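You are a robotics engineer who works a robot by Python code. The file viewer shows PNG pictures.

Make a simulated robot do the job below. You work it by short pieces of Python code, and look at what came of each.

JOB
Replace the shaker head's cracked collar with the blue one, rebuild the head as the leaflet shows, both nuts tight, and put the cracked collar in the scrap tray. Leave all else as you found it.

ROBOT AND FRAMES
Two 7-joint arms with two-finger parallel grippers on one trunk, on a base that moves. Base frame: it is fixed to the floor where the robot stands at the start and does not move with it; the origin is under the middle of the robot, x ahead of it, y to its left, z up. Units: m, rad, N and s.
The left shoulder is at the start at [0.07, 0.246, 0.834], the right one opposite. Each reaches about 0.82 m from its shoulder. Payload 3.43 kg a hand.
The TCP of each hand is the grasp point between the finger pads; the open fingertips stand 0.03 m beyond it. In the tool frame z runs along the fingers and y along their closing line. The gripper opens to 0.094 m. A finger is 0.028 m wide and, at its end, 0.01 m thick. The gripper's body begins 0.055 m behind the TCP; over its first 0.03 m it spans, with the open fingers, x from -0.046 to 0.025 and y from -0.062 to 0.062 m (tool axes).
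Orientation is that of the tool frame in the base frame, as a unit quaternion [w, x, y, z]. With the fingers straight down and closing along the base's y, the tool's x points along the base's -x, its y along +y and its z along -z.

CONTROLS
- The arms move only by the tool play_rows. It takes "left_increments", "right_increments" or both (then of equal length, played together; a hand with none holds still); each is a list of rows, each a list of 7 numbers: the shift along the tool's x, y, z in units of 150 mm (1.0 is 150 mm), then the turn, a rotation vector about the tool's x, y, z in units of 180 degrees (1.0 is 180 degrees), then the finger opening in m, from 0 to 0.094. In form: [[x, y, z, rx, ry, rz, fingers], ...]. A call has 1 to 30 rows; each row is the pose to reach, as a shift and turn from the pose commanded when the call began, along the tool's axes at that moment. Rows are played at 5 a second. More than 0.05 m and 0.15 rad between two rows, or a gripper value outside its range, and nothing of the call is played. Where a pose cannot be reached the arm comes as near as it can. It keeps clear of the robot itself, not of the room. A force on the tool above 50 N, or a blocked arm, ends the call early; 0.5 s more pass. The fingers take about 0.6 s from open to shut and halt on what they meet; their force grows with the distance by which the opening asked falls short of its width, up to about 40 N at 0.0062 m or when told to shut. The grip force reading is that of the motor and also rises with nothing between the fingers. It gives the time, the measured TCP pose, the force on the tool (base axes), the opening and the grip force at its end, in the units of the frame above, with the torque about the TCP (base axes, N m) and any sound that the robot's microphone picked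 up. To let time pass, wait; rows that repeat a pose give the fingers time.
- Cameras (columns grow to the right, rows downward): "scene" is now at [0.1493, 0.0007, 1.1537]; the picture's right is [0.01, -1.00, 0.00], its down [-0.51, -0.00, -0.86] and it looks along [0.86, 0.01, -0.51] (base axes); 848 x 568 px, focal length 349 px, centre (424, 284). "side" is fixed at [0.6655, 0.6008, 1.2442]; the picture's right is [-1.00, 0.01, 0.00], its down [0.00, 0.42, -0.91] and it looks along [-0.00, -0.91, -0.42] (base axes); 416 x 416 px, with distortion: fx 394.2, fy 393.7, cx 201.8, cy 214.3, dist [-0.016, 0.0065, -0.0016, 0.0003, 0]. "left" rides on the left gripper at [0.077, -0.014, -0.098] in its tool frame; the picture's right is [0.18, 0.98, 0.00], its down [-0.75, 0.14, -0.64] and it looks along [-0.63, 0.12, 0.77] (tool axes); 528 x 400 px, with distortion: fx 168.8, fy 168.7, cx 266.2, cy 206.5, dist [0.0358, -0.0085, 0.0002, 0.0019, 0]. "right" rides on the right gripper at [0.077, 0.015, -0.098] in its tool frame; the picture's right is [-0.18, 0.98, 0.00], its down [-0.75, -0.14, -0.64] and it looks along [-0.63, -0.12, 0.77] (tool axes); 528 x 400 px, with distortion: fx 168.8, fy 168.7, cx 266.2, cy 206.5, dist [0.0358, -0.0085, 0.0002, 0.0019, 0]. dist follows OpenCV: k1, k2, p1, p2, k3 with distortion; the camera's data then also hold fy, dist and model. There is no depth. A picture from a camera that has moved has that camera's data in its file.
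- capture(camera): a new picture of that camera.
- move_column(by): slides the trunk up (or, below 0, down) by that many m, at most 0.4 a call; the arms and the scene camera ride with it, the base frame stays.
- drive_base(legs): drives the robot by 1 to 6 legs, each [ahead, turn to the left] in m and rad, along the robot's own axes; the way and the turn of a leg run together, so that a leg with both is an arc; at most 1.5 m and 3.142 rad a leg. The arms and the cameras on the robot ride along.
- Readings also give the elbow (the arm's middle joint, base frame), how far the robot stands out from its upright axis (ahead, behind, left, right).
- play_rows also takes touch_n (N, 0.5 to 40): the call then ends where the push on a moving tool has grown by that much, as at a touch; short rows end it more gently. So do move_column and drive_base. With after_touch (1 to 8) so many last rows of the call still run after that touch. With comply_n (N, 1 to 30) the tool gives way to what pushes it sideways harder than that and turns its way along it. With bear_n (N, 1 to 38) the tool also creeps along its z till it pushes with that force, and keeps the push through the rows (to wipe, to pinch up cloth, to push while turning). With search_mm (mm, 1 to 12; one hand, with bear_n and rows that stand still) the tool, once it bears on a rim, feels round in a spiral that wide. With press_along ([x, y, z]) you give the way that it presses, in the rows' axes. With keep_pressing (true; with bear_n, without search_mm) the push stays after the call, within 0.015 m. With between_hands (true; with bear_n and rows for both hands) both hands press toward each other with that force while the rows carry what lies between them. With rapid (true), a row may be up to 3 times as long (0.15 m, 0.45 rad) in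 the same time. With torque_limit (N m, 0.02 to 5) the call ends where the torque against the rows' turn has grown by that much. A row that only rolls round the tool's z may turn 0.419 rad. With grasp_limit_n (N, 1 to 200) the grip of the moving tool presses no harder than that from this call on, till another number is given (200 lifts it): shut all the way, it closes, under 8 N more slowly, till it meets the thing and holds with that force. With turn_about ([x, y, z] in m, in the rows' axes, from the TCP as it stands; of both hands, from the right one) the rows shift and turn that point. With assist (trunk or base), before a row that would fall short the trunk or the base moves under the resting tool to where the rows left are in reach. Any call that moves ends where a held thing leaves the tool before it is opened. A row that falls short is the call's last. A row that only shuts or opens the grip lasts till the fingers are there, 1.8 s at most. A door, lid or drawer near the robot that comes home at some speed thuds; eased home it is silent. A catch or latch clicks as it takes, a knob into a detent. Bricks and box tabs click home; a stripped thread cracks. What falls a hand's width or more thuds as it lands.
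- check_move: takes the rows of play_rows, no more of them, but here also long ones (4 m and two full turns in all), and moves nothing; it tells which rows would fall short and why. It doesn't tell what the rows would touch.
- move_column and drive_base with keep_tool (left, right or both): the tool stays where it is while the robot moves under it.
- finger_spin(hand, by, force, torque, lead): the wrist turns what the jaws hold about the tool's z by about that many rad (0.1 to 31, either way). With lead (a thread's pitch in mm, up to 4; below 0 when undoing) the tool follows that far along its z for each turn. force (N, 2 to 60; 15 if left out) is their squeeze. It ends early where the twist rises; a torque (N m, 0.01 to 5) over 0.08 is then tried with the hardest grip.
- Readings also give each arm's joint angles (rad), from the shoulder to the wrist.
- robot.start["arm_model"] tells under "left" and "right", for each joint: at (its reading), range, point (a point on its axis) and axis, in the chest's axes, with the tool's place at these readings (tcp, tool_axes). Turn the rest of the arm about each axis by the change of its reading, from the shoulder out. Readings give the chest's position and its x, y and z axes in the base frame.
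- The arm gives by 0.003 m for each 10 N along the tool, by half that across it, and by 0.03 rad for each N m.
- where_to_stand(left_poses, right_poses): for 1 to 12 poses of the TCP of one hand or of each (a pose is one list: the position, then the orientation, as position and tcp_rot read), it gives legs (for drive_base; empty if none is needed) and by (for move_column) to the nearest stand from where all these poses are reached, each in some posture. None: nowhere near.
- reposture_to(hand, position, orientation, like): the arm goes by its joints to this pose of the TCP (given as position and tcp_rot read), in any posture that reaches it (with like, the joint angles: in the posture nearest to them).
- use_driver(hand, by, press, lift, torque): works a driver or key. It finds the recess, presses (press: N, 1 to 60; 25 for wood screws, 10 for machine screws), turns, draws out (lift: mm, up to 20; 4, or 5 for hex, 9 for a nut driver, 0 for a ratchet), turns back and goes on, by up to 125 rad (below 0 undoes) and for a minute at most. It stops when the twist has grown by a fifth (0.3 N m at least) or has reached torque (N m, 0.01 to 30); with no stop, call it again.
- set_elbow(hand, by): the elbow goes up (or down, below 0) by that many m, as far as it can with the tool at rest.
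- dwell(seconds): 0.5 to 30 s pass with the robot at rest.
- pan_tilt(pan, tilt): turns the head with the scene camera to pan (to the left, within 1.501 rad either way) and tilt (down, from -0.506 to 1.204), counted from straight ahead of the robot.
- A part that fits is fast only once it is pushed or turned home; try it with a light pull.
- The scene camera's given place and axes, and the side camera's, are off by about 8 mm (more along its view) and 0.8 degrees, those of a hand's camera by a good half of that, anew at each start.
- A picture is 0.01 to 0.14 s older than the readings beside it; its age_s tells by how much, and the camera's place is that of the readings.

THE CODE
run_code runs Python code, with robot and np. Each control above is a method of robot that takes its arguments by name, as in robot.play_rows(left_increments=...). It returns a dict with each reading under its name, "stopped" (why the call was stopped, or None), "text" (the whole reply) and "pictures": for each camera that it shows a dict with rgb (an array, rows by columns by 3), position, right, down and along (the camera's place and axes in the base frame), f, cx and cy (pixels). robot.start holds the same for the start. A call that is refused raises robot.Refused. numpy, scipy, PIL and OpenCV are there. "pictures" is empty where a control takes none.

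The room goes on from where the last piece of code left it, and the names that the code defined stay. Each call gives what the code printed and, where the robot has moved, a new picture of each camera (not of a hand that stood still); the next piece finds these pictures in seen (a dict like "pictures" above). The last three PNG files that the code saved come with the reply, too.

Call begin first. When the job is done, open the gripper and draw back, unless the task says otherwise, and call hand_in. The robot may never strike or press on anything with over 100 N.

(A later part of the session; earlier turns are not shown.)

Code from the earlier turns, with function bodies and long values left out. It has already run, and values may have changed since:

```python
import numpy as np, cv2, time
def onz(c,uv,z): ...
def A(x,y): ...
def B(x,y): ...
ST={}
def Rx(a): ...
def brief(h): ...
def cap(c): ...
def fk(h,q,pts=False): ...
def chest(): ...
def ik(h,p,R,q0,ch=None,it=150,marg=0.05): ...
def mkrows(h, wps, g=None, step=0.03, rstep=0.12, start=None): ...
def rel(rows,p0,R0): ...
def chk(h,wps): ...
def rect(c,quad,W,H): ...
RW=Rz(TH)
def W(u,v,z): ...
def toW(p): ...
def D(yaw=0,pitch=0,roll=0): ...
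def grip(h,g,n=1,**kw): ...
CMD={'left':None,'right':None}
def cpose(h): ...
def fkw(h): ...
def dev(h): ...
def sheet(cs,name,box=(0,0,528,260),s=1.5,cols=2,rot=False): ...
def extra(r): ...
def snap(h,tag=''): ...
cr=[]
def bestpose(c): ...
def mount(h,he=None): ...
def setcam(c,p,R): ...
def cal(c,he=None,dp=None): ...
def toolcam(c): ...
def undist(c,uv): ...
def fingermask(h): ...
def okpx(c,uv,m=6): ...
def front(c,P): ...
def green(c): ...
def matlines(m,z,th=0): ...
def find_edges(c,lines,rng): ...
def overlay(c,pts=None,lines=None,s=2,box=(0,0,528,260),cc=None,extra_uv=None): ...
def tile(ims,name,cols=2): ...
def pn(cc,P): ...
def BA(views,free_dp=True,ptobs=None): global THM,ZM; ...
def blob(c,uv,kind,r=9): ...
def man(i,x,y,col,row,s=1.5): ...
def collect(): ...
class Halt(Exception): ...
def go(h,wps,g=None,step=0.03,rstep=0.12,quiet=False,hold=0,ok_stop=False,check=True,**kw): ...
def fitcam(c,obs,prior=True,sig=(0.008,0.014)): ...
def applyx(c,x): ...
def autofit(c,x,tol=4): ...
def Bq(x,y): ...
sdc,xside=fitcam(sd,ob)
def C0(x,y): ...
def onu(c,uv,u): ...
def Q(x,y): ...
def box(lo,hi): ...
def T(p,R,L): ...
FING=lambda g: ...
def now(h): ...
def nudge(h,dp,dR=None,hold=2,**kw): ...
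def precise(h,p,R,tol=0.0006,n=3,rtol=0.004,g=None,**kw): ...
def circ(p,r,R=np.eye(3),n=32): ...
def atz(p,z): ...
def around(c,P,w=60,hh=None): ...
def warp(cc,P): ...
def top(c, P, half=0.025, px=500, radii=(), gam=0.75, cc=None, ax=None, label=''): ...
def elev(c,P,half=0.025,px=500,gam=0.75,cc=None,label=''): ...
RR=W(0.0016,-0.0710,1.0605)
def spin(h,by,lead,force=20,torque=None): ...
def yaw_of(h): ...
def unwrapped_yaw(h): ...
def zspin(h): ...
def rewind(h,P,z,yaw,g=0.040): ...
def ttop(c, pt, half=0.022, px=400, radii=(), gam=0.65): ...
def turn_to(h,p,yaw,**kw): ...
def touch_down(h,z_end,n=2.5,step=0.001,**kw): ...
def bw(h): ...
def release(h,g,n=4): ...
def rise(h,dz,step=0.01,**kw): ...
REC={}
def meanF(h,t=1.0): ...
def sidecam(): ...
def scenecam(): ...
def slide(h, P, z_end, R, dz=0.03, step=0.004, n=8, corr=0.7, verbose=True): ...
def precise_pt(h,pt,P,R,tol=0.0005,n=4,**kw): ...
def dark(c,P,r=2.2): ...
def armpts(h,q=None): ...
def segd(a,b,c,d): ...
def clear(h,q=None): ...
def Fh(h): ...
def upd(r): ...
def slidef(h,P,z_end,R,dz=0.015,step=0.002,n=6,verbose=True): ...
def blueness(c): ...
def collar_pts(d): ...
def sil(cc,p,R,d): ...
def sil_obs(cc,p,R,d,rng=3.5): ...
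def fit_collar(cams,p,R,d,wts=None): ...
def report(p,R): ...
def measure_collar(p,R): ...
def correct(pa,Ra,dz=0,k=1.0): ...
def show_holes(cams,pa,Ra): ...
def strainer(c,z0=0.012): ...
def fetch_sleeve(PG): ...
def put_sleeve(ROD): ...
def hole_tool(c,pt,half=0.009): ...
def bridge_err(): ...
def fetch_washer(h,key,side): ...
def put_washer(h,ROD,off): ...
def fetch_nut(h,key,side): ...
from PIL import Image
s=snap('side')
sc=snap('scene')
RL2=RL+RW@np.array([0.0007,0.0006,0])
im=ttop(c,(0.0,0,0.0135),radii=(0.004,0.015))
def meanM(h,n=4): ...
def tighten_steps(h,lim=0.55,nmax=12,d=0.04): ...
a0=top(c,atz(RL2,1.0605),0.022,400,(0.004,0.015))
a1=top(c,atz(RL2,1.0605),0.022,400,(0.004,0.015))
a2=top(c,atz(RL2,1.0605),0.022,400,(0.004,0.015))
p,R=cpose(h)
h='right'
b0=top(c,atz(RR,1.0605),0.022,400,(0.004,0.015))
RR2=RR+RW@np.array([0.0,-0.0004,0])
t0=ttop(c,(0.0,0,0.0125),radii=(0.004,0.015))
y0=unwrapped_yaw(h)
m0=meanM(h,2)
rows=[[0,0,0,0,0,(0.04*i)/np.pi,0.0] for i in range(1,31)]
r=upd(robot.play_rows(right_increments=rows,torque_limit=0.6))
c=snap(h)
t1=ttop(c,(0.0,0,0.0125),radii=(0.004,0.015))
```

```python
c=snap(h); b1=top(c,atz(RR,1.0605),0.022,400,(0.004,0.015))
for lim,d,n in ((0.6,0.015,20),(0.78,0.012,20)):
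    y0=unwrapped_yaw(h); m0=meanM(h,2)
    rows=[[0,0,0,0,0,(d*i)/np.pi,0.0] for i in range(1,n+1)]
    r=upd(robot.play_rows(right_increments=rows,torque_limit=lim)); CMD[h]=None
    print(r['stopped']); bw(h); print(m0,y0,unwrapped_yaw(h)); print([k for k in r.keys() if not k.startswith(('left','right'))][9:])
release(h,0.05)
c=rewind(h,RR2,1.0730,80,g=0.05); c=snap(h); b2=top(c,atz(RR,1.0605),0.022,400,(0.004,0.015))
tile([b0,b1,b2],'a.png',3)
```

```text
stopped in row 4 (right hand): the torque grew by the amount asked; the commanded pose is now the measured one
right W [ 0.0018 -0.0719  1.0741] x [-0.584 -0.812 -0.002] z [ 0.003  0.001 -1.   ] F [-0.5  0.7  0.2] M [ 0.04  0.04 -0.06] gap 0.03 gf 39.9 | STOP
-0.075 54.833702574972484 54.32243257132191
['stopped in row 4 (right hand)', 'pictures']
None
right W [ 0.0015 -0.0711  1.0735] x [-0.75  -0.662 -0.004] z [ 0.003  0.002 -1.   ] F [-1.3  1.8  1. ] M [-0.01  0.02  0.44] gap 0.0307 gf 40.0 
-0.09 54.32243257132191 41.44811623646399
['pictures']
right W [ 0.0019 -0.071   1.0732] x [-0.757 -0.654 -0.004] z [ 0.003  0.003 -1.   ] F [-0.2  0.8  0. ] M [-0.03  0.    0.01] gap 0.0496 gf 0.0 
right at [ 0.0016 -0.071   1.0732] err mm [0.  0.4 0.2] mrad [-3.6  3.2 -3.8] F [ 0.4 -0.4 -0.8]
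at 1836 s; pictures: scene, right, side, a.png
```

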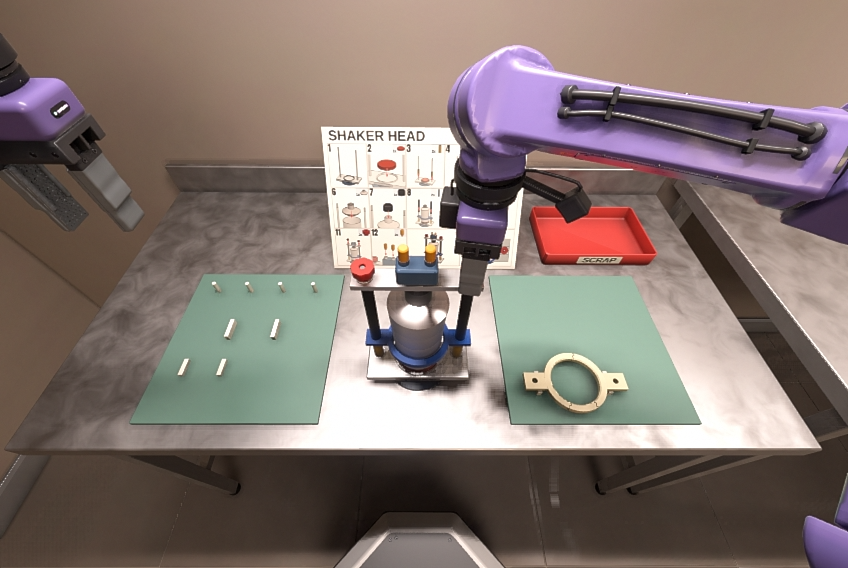

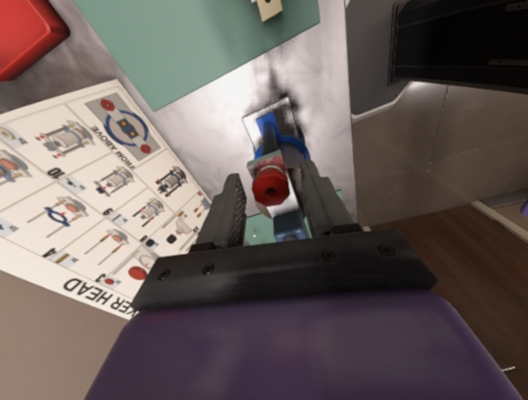

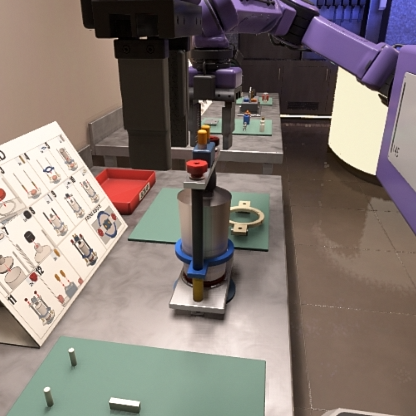

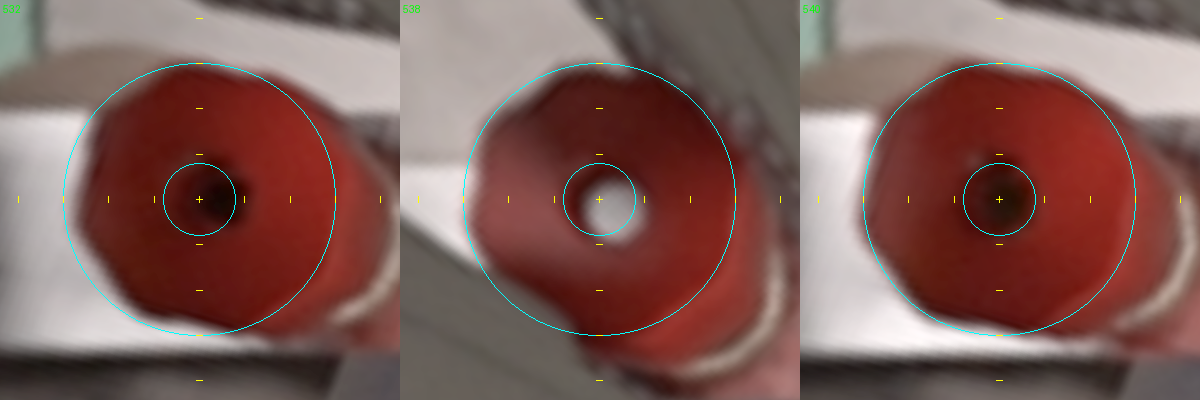

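```python
p,R=cpose(h)
go(h,(atz(p,1.17),R),step=0.01,quiet=True,hold=1)
go(h,[(W(0,-0.2,1.18),D(80)),(W(-0.07,-0.30,1.15),D(90))],quiet=True,hold=2,step=0.025); bw(h)
go('left',(W(-0.1,0.36,1.22),D(0)),quiet=True,hold=2,step=0.025)
s=snap('side'); sc=snap('scene')
from PIL import Image
def cr(c,box,k=6): return Image.fromarray(c['rgb']).crop(box).resize(((box[2]-box[0])*k,(box[3]-box[1])*k),Image.BICUBIC)
box=(160,115,250,325)
A=cr(sdc,box,4); B=cr(s,box,4)
im=Image.new('RGB',(A.width*2,A.height)); im.paste(A,(0,0)); im.paste(B,(A.width,0)); im.save('a.png')
box=(175,120,230,200)
A=cr(sdc,box,10); B=cr(s,box,10)
im=Image.new('RGB',(A.width*2,A.height)); im.paste(A,(0,0)); im.paste(B,(A.width,0)); im.save('b.png')
cr(sc,(315,120,540,400),4).save('c.png')
```

```text
right W [-0.0712 -0.299   1.1492] x [ 0.002 -1.     0.005] z [-0.002 -0.005 -1.   ] F [ 0.2 -0.1 -0.6] M [0.01 0.   0.04] gap 0.0496 gf 0.1 
Traceback (most recent call last):
  File "code120", line 4, in <module>
    go('left',(W(-0.1,0.36,1.22),D(0)),quiet=True,hold=2,step=0.025)
    ~~^^^^^^^^^^^^^^^^^^^^^^^^^^^^^^^^^^^^^^^^^^^^^^^^^^^^^^^^^^^^^^
Halt: left hand would fall short: row 3 (row 3: joint 1, 6 at its end (1 is at the shoulder); short by 0.012 m and 0.0 rad; another posture of the arm reaches the last pose; with assist the robot looks for a place from which the rows are in reach)
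at 1842 s; pictures: scene, right, side
```

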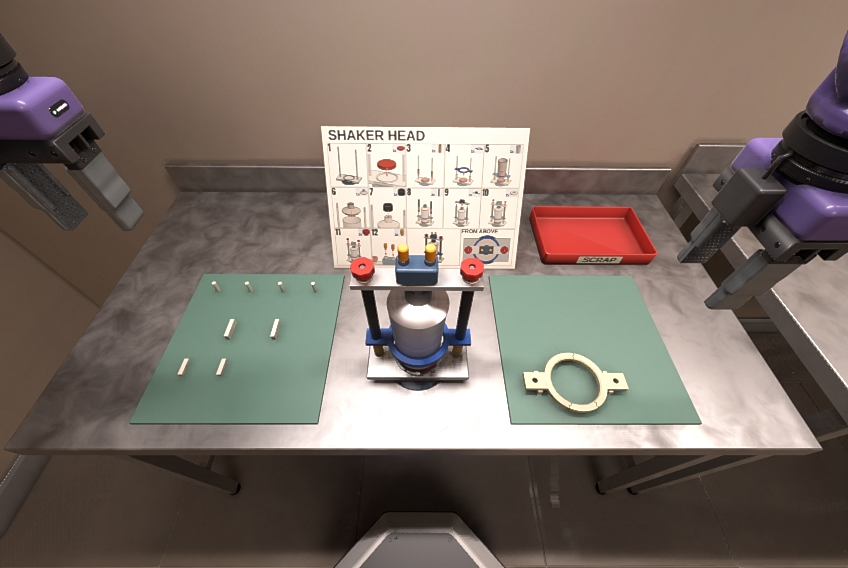

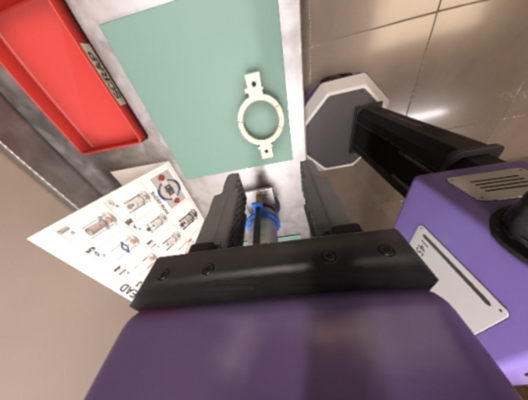

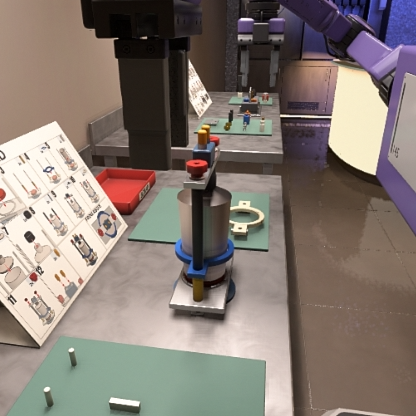

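```python
s=snap('side'); sc=snap('scene')
from PIL import Image
def cr(c,box,k=6): return Image.fromarray(c['rgb']).crop(box).resize(((box[2]-box[0])*k,(box[3]-box[1])*k),Image.BICUBIC)
box=(160,115,250,325)
A=cr(sdc,box,4); B=cr(s,box,4)
im=Image.new('RGB',(A.width*2,A.height)); im.paste(A,(0,0)); im.paste(B,(A.width,0)); im.save('a.png')
box=(175,120,230,200)
A=cr(sdc,box,10); B=cr(s,box,10)
im=Image.new('RGB',(A.width*2,A.height)); im.paste(A,(0,0)); im.paste(B,(A.width,0)); im.save('b.png')
cr(sc,(315,120,540,400),4).save('c.png')
```

```text
at 1842 s; pictures: a.png, b.png, c.png
```

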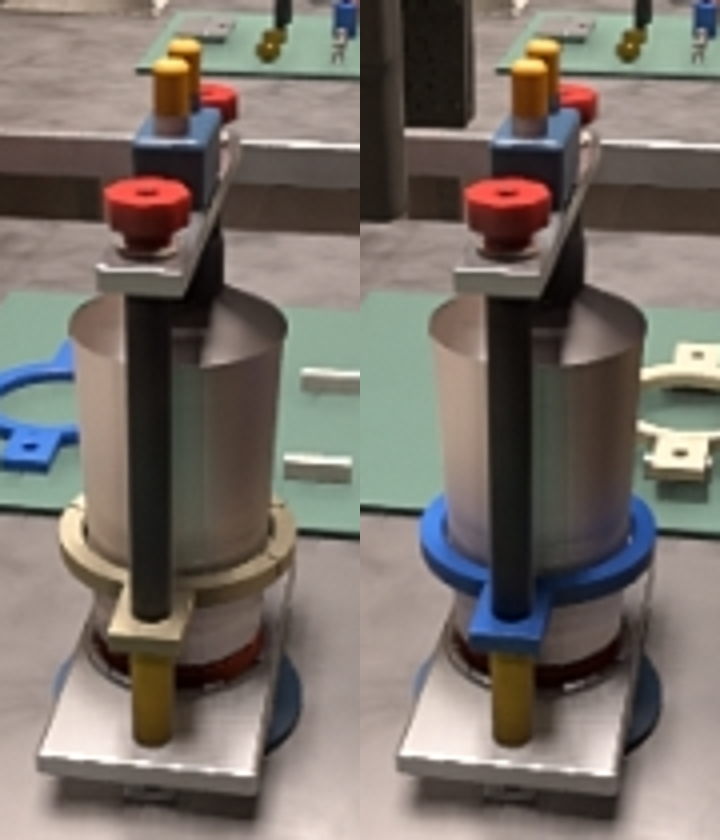

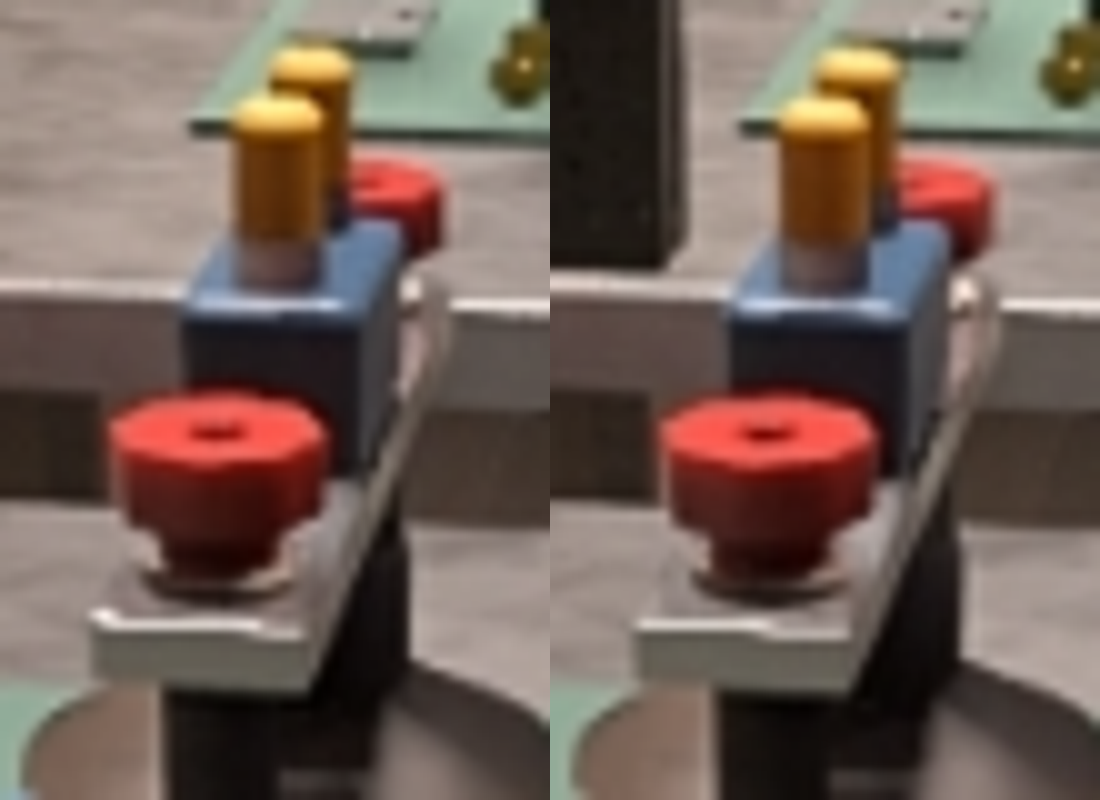

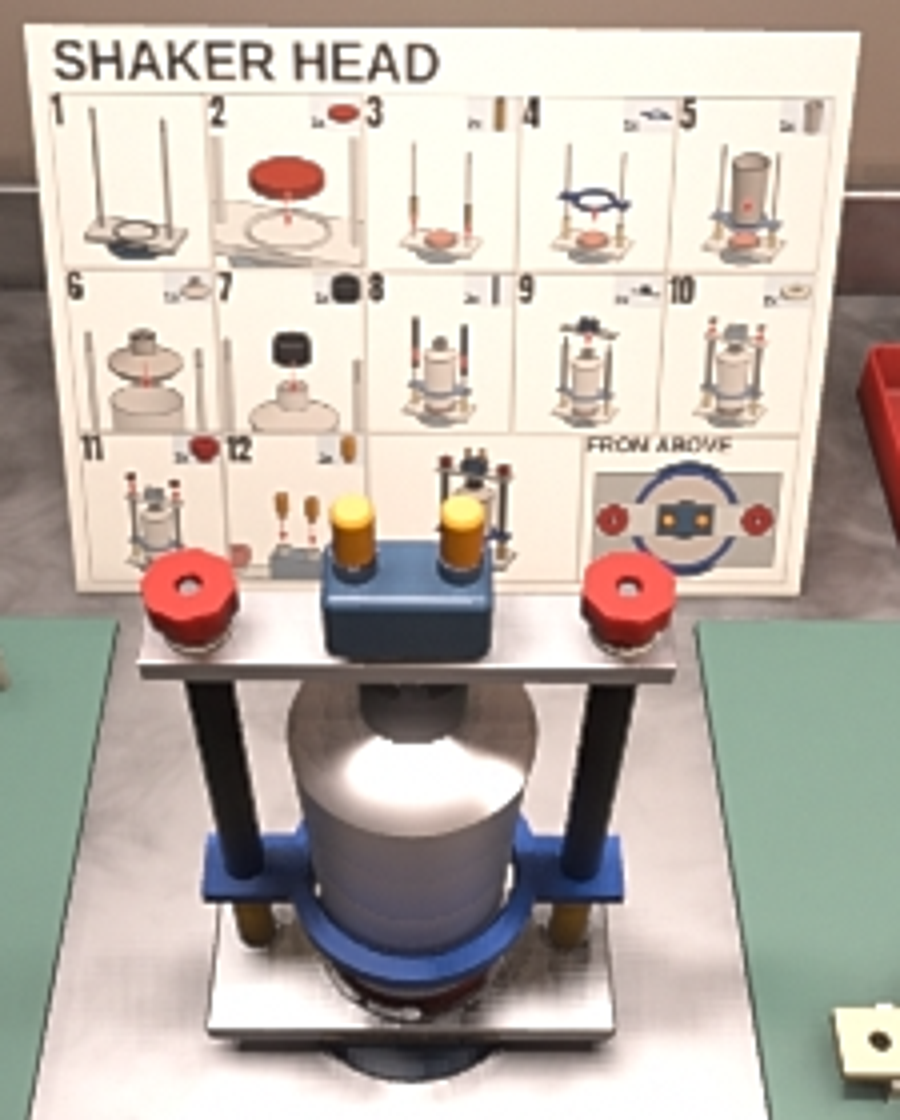

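```python
cc=scenecam(); 
cr(sc,(515,190,675,280),6).save('a.png')
c=snap('right')
ims=[top(sc,W(0.32,-0.42,0.822),0.2,700,(),cc=cc), top(c,W(0.32,-0.42,0.822),0.2,700,())]
tile(ims,'b.png',2)
for uv in [(531,207),(634,208),(656,256),(542,256),(543,263),(652,263)]:
    print(uv,[toW(onz(cc,uv,z)).round(3) for z in (0.787,0.81,0.822)])
```

```text
(531, 207) [array([ 0.454, -0.303,  0.787]), array([ 0.426, -0.292,  0.81 ]), array([ 0.411, -0.286,  0.822])]
(634, 208) [array([ 0.454, -0.585,  0.787]), array([ 0.426, -0.563,  0.81 ]), array([ 0.411, -0.552,  0.822])]
(656, 256) [array([ 0.276, -0.572,  0.787]), array([ 0.255, -0.551,  0.81 ]), array([ 0.244, -0.54 ,  0.822])]
(542, 256) [array([ 0.273, -0.295,  0.787]), array([ 0.252, -0.284,  0.81 ]), array([ 0.241, -0.279,  0.822])]
(543, 263) [array([ 0.251, -0.293,  0.787]), array([ 0.23 , -0.282,  0.81 ]), array([ 0.22 , -0.276,  0.822])]
(652, 263) [array([ 0.253, -0.553,  0.787]), array([ 0.233, -0.533,  0.81 ]), array([ 0.222, -0.522,  0.822])]
at 1842 s; pictures: a.png, b.png
```

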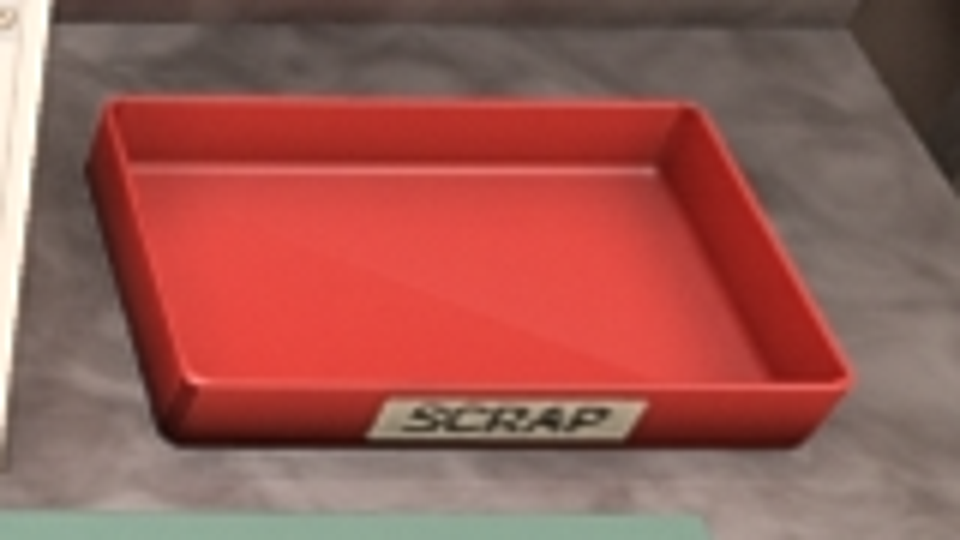

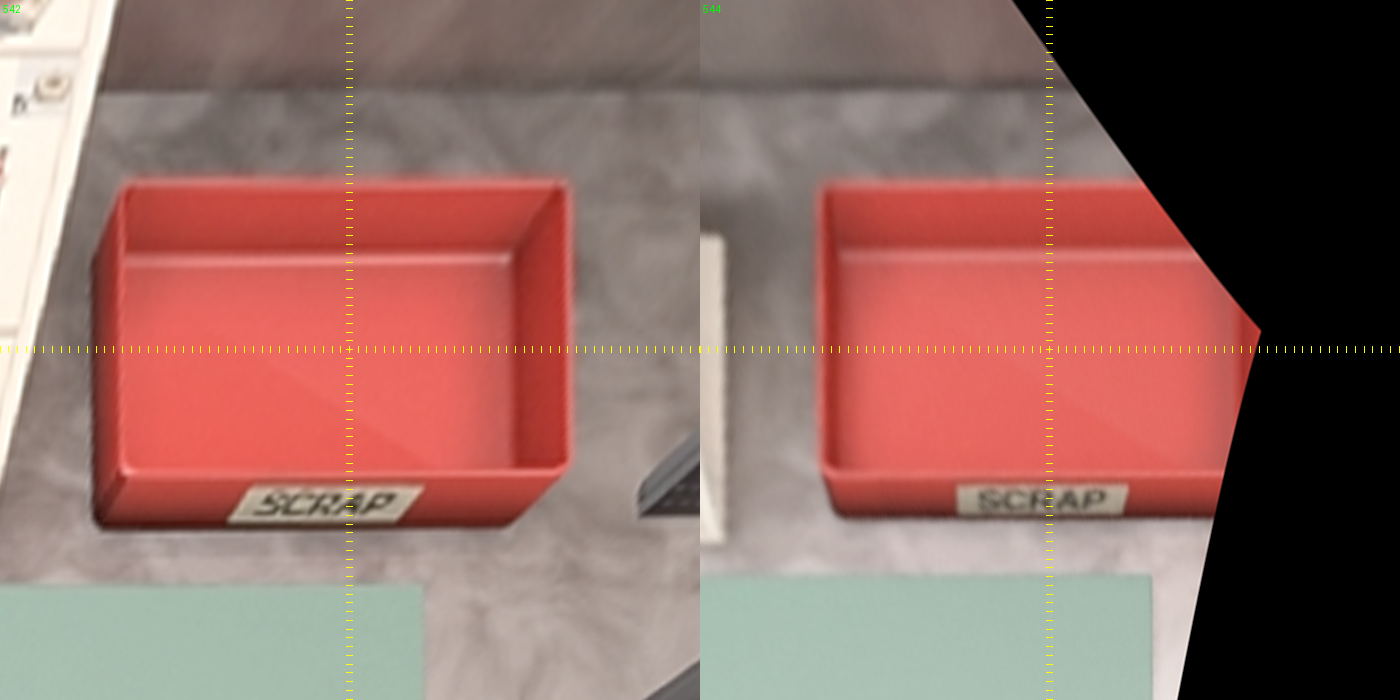

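```python
from scipy.spatial.transform import Rotation as Rot
def q(R):
    x=Rot.from_matrix(R).as_quat(); return [x[3],x[0],x[1],x[2]]
print(toW(REC['old'][0]), REC['old'][1:] )
T=W(0.297,-0.418,0.82)
for yaw in (90.25,):
    print(chk('right',[(atz(T,0.95),D(yaw)),(T,D(yaw))]))
    r=robot.where_to_stand(right_poses=[list(atz(T,0.93))+q(D(yaw)),list(T)+q(D(yaw))]); print(r['text'])
    r=robot.where_to_stand(right_poses=[list(atz(T,0.93))+q(D(yaw)),list(T)+q(D(yaw)),list(REC['old'][0])+q(D(yaw))]); print(r['text'])
print(ST['stands out'],ST['robot x, y, heading'])
```

```text
[-0.0967 -0.2795  0.8298] (array([[-0.1644, -0.9864,  0.0025],
       [-0.9864,  0.1644,  0.0019],
       [-0.0023, -0.0021, -1.    ]]),)
right hand would fall short: row 5, 6, 7 (row 5: the arm is stretched; short by 0.075 m and 0.0 rad; no clear posture reaches the last pose from here; it does with the base 0.2 m ahead and 0.0 to the left; with assist the robot looks for a place from which the rows are in reach)
legs: [[0.225, 0.0]]
by: 0.0
legs: [[0.0, -1.107], [0.3354, 0.0], [0.0, 1.368]]
by: 0.0
[0.478, 0.272, 0.563, 0.583] [0.2214, 0.0519, -0.163]
at 1842 s; pictures: scene, side
```

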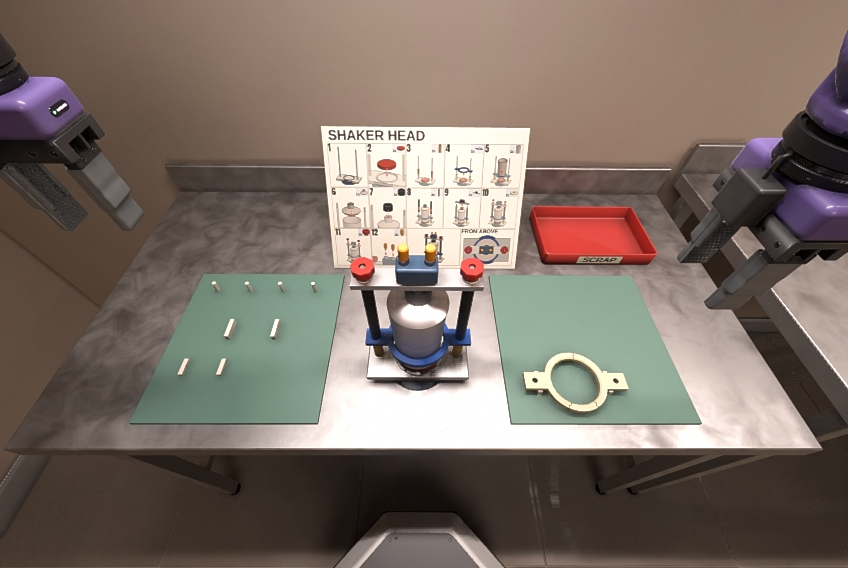

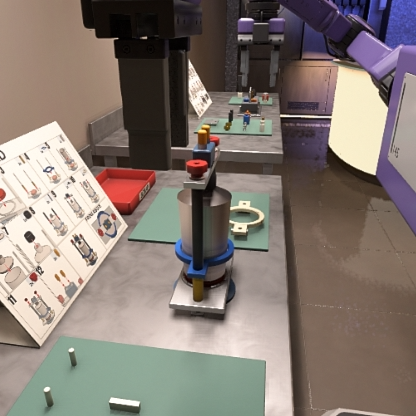

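```python
print('edge',toW(onz(cc,(420,449),0.787)), 'robot',toW(np.array([0.2214,0.0519,0])))
for du in (0.0,0.08,0.1,0.12,0.14,0.16,0.18):
    T=W(0.297-du,-0.418,0.82)
    print(du,str(chk('right',[(atz(T,0.90),D(90)),(T,D(90))]))[:150])
c=snap('right')
tile([top(c,W(-0.3,-0.1,0.787),0.35,700,()), cr(c,(264,0,528,400),2)],'a.png',2)
print(robot.start['arm_model']['right'] if False else '')
```

```text
edge [-0.158  -0.0052  0.787 ] robot [-0.4415 -0.0002  0.    ]
0.0 right hand would fall short: row 5, 6 (row 5: the arm is stretched; short by 0.077 m and 0.0 rad; no clear posture reaches the last pose from here; it
0.08 every row is in reach
0.1 every row is in reach
0.12 every row is in reach
0.14 every row is in reach
0.16 every row is in reach
0.18 every row is in reach
at 1842 s; pictures: scene, side, a.png
```

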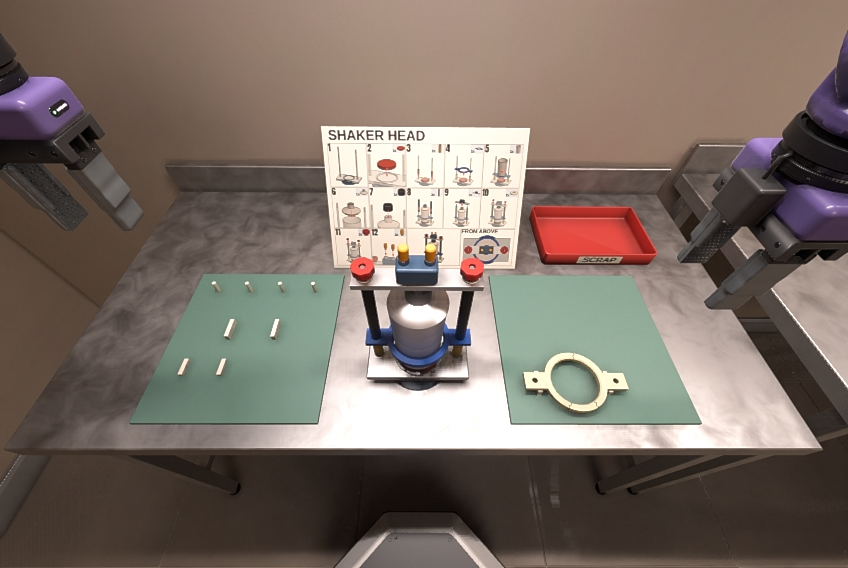

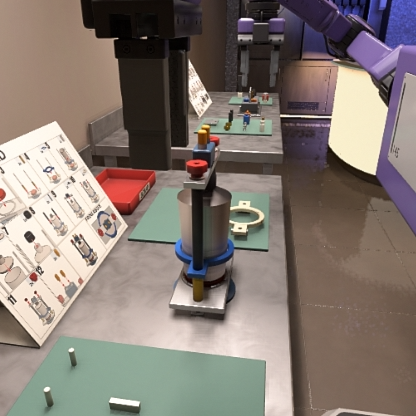

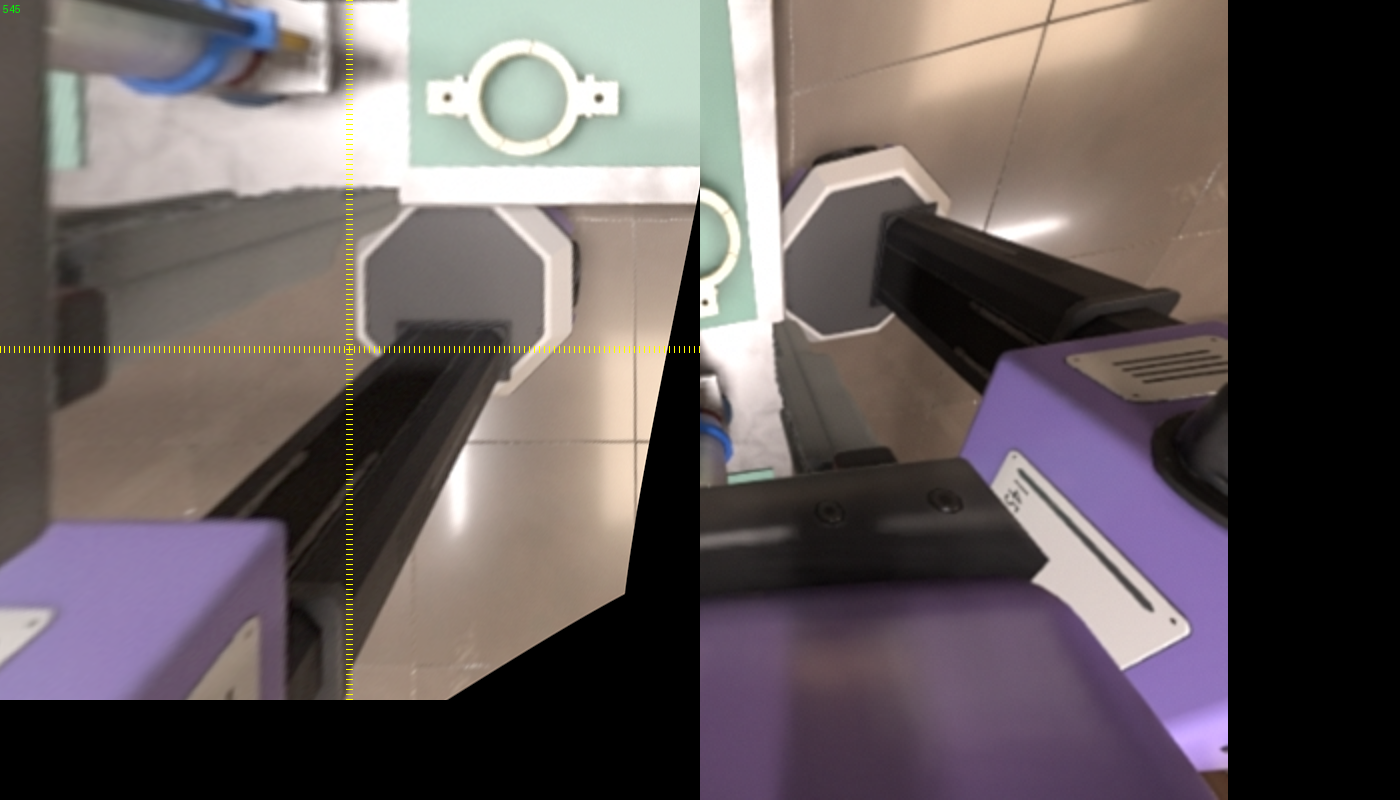

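```python
h='right'; P=REC['old'][0]; RC=D(90.25)
go(h,[(atz(P,1.0),RC),(atz(P,0.88),RC)],g=0.028,quiet=True,step=0.025,hold=1)
c=precise(h,atz(P,0.85),RC,step=0.008)
c=snap(h); tile([top(c,W(-0.048,-0.2793,0.812),0.1,600,(0.054,0.042))],'a.png',1); bw(h)
```

```text
right at [-0.0966 -0.2799  0.8502] err mm [ 0.1 -0.4  0.2] mrad [ 2.   3.2 -2.8] F [-0.8 -0.2  0.6]
right W [-0.0968 -0.2799  0.8499] x [ 0.002 -1.    -0.002] z [-0.003  0.002 -1.   ] F [-0.8 -0.2  0.6] M [ 0.01 -0.02  0.03] gap 0.0277 gf 0.1
at 1847 s; pictures: scene, right, side, a.png
```

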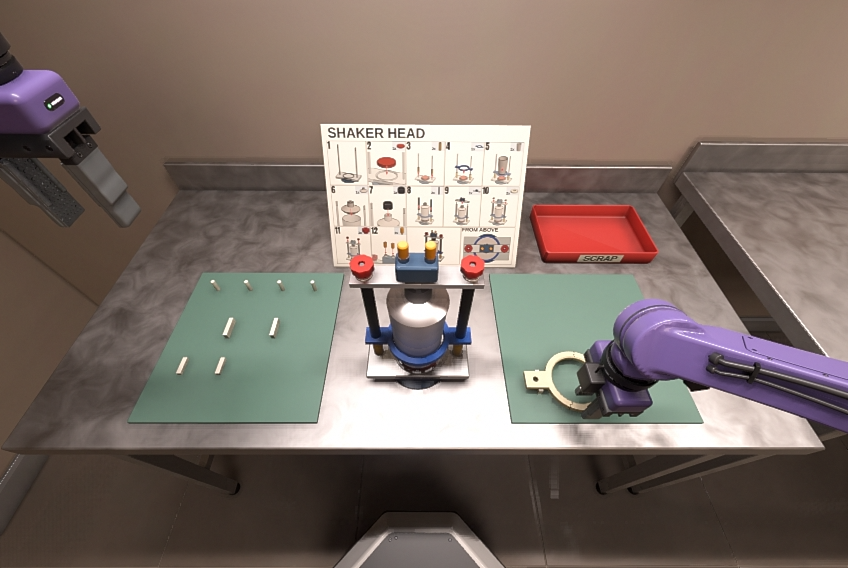

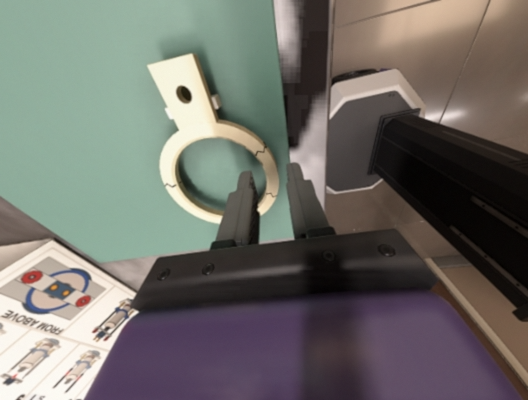

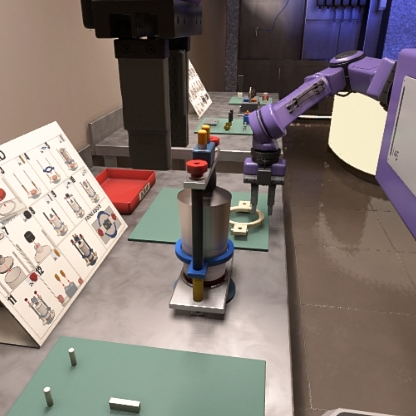

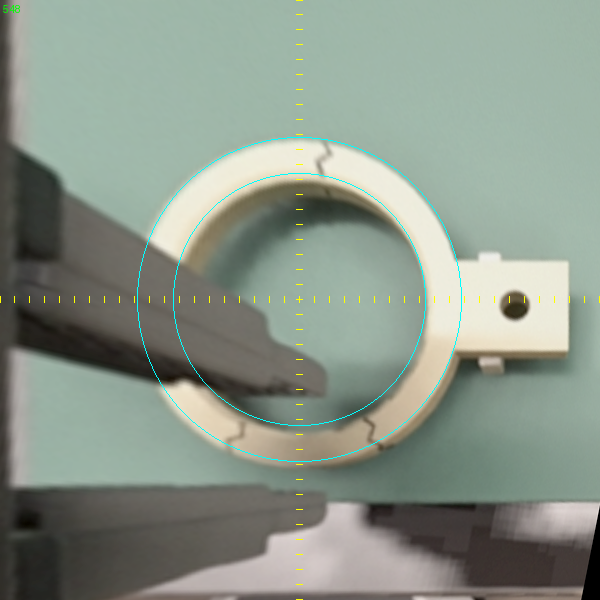

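```python
r=touch_down(h,0.8305,n=4,step=0.003); print(r['stopped'])
grip(h,0.0,n=2,grasp_limit_n=40); assert 0.010<ST['right_finger_gap']<0.015
rise(h,0.03,step=0.005,hold=1); bw(h)
rise(h,0.07,step=0.012,hold=2); bw(h); print(meanF(h))
```

```text
right W [-0.0968 -0.2788  0.832 ] x [ 0.001 -1.    -0.002] z [-0.003  0.002 -1.   ] F [0.4 1.  0.2] M [-0.02  0.03 -0.01] gap 0.0277 gf 0.1 
None
right W [-0.0968 -0.2795  0.8321] x [ 0.002 -1.    -0.003] z [-0.003  0.003 -1.   ] F [ 0.2 -0.6  0.5] M [ 0.01 -0.01 -0.02] gap 0.012 gf 40.2 
right W [-0.0953 -0.2787  0.8614] x [ 0.002 -1.    -0.003] z [-0.002  0.003 -1.   ] F [ 0.4  1.  -0.2] M [-0.04  0.04  0.01] gap 0.012 gf 40.4 
right W [-0.0983 -0.2795  0.93  ] x [ 0.002 -1.    -0.002] z [-0.004  0.002 -1.   ] F [ 0.6  0.3 -1.2] M [ 0.02  0.03 -0.01] gap 0.012 gf 40.4 
[-0.1349 -0.1034 -0.76  ]
at 1853 s; pictures: scene, right, side
```

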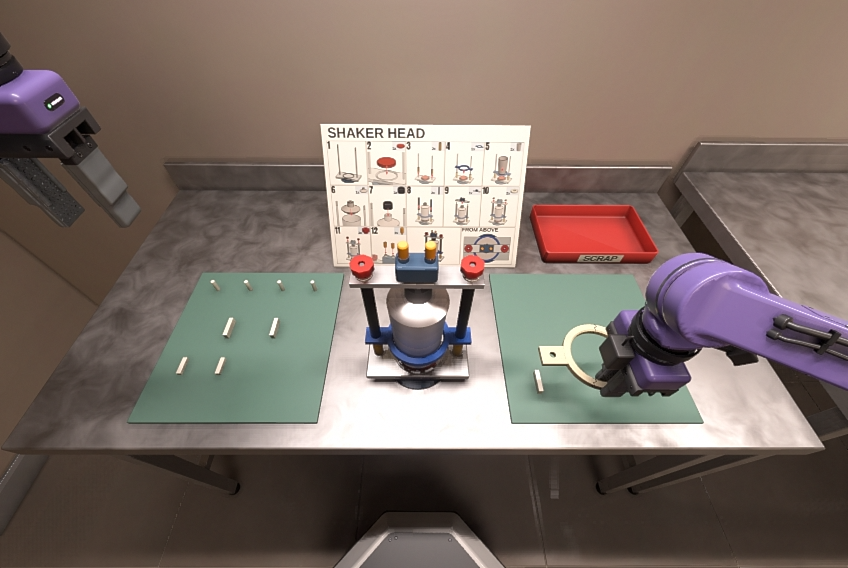

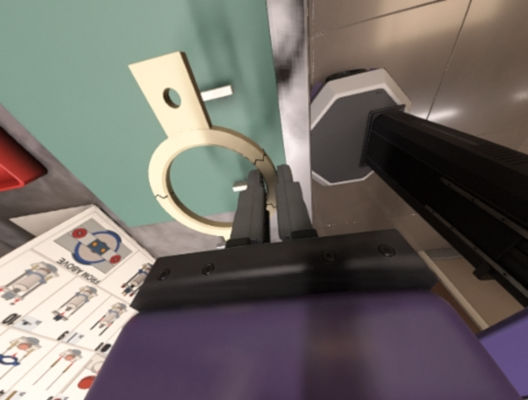

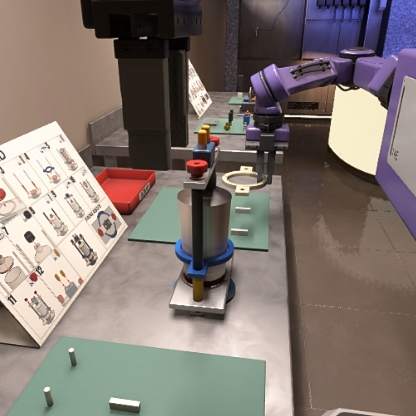

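```python
go(h,[(W(-0.02,-0.38,0.91),RC),(W(0.12,-0.418,0.90),RC)],quiet=True,step=0.015,hold=1); bw(h)
r=upd(robot.drive_base(legs=[[0.11,0.0]])); CMD['right']=None; CMD['left']=None; print(r['stopped'],ST['robot x, y, heading']); bw('right'); bw('left')
c=snap(h); tile([top(c,W(0.32,-0.42,0.822),0.2,700,())],'a.png',1)
```

```text
right W [ 0.1207 -0.4209  0.8994] x [ 0.004 -1.     0.004] z [ 0.001 -0.004 -1.   ] F [ 0.3 -0.4 -1.3] M [-0.03  0.04 -0.02] gap 0.012 gf 39.5 
None [0.3322, 0.0289, -0.168]
right W [ 0.2312 -0.4241  0.8985] x [ 0.002 -1.     0.004] z [-0.004 -0.004 -1.   ] F [ 0.2  0.1 -1.2] M [-0.03  0.05 -0.01] gap 0.012 gf 40.6 
left W [0.0951 0.3289 1.177 ] x [-1.     0.002  0.003] z [-0.003 -0.002 -1.   ] F [0.4 0.3 0.6] M [-0.04  0.   -0.01] gap 0.0498 gf 0.1
at 1860 s; pictures: scene, right, left, side, a.png
```

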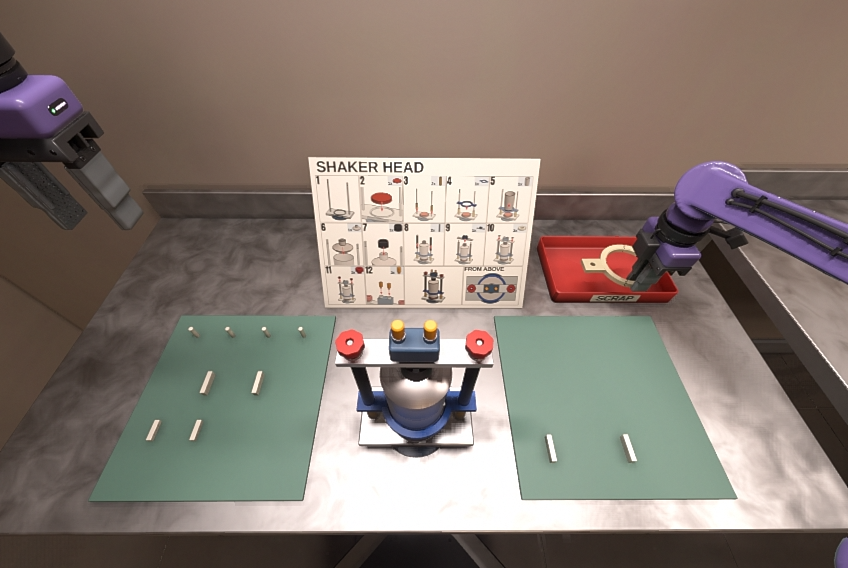

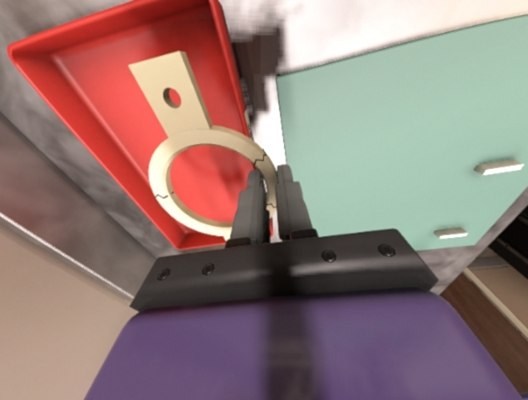

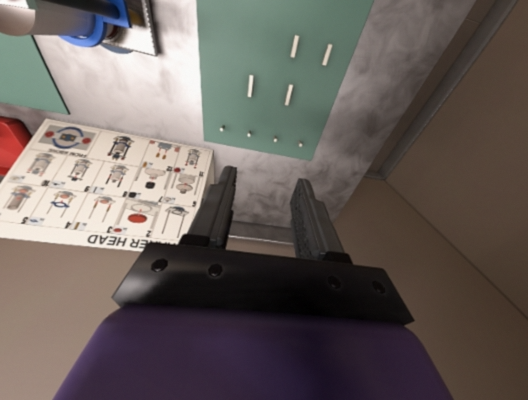

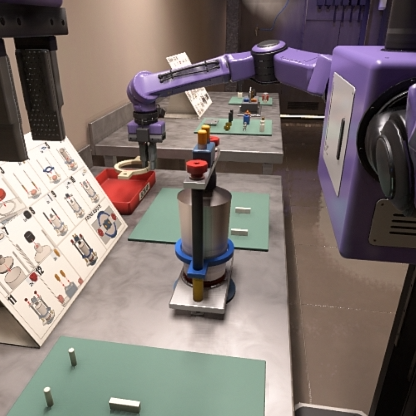

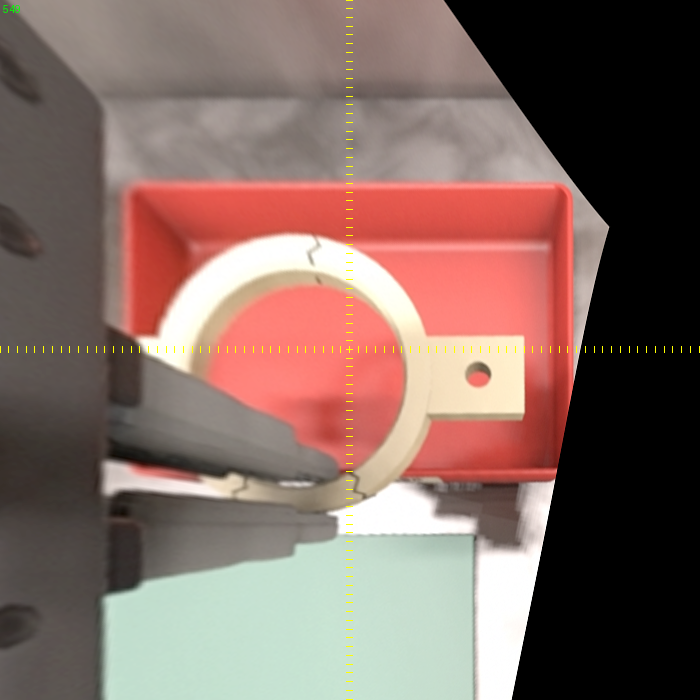

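```python
T=W(0.294,-0.418,0.87)
go(h,(atz(T,0.895),RC),quiet=True,step=0.012,hold=1)
c=precise(h,T,RC,step=0.006,n=2)
print(chk(h,[(atz(T,0.815),RC)]))
c=snap(h); tile([top(c,W(0.334,-0.418,0.83),0.16,700,())],'a.png',1)
```

```text
right at [ 0.2936 -0.4187  0.8689] err mm [-0.4 -0.7 -1.1] mrad [6.2 0.7 3.9] F [-0.2 -0.2 -0.9]
every row is in reach
at 1864 s; pictures: scene, right, side, a.png
```

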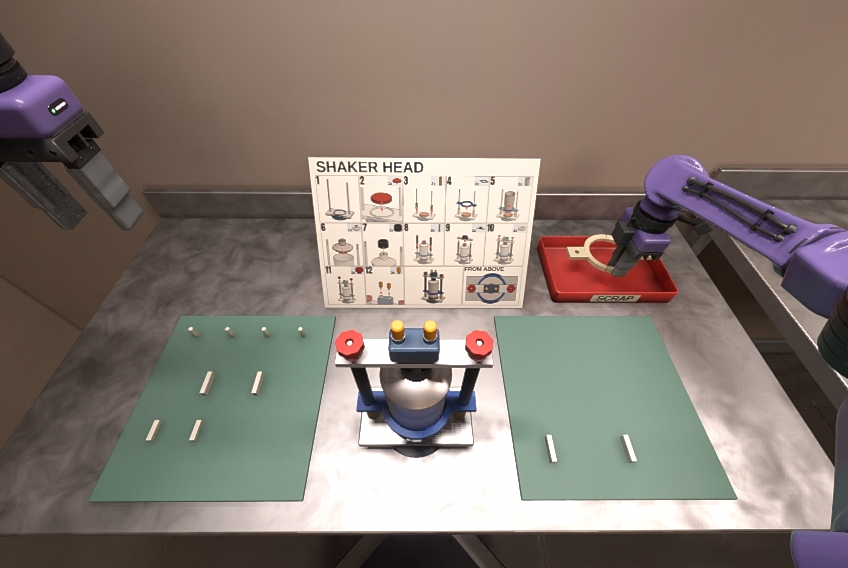

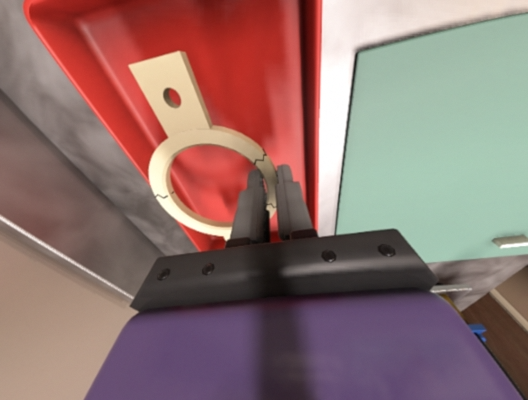

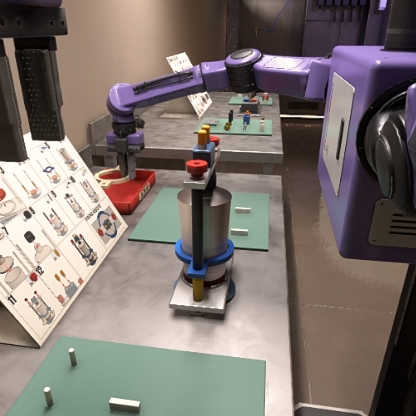

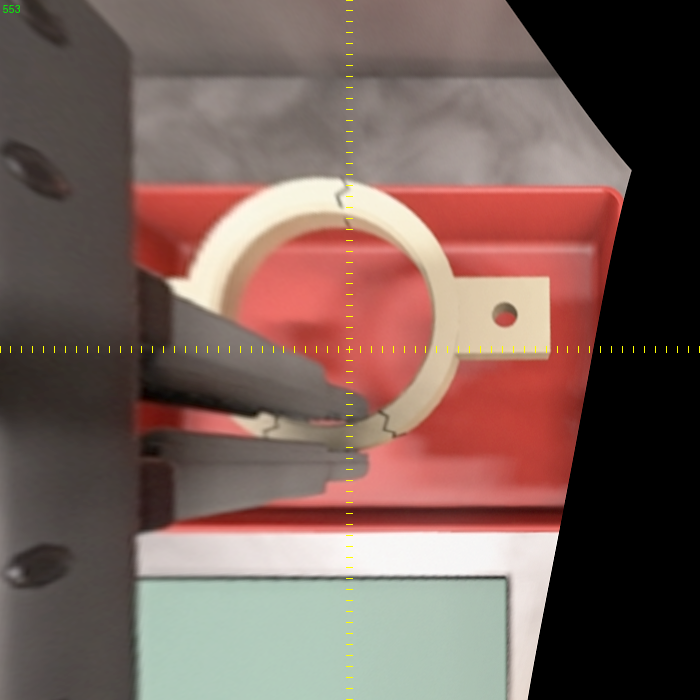

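```python
go(h,(W(0.291,-0.418,0.865),RC),quiet=True,step=0.003,hold=1,check=False)
r=touch_down(h,0.828,n=3,step=0.003); print(r['stopped'])
if not r['stopped']:
    r=touch_down(h,0.812,n=3,step=0.001); print(r['stopped'])
print(meanF(h))
```

```text
right W [ 0.2903 -0.4177  0.8277] x [ 0.002 -1.     0.001] z [-0.005 -0.001 -1.   ] F [ 0.4 -0.8 -0.7] M [0.01 0.02 0.01] gap 0.012 gf 40.0 
None
   >> stopped in row 16 (right hand): the force on the tool changed by as much as was asked; the commanded pose now lies on the row's line, as far along as the tool got
right W [ 0.2906 -0.4167  0.8155] x [ 0.002 -1.    -0.002] z [ 0.001  0.002 -1.   ] F [-0.2  0.3  0.3] M [ 0.05 -0.01  0.  ] gap 0.012 gf 39.8 | STOP
stopped in row 16 (right hand): the force on the tool changed by as much as was asked; the commanded pose now lies on the row's line, as far along as the tool got
[-0.0987 -0.0772  0.53  ]
at 1873 s; pictures: scene, right, side
```

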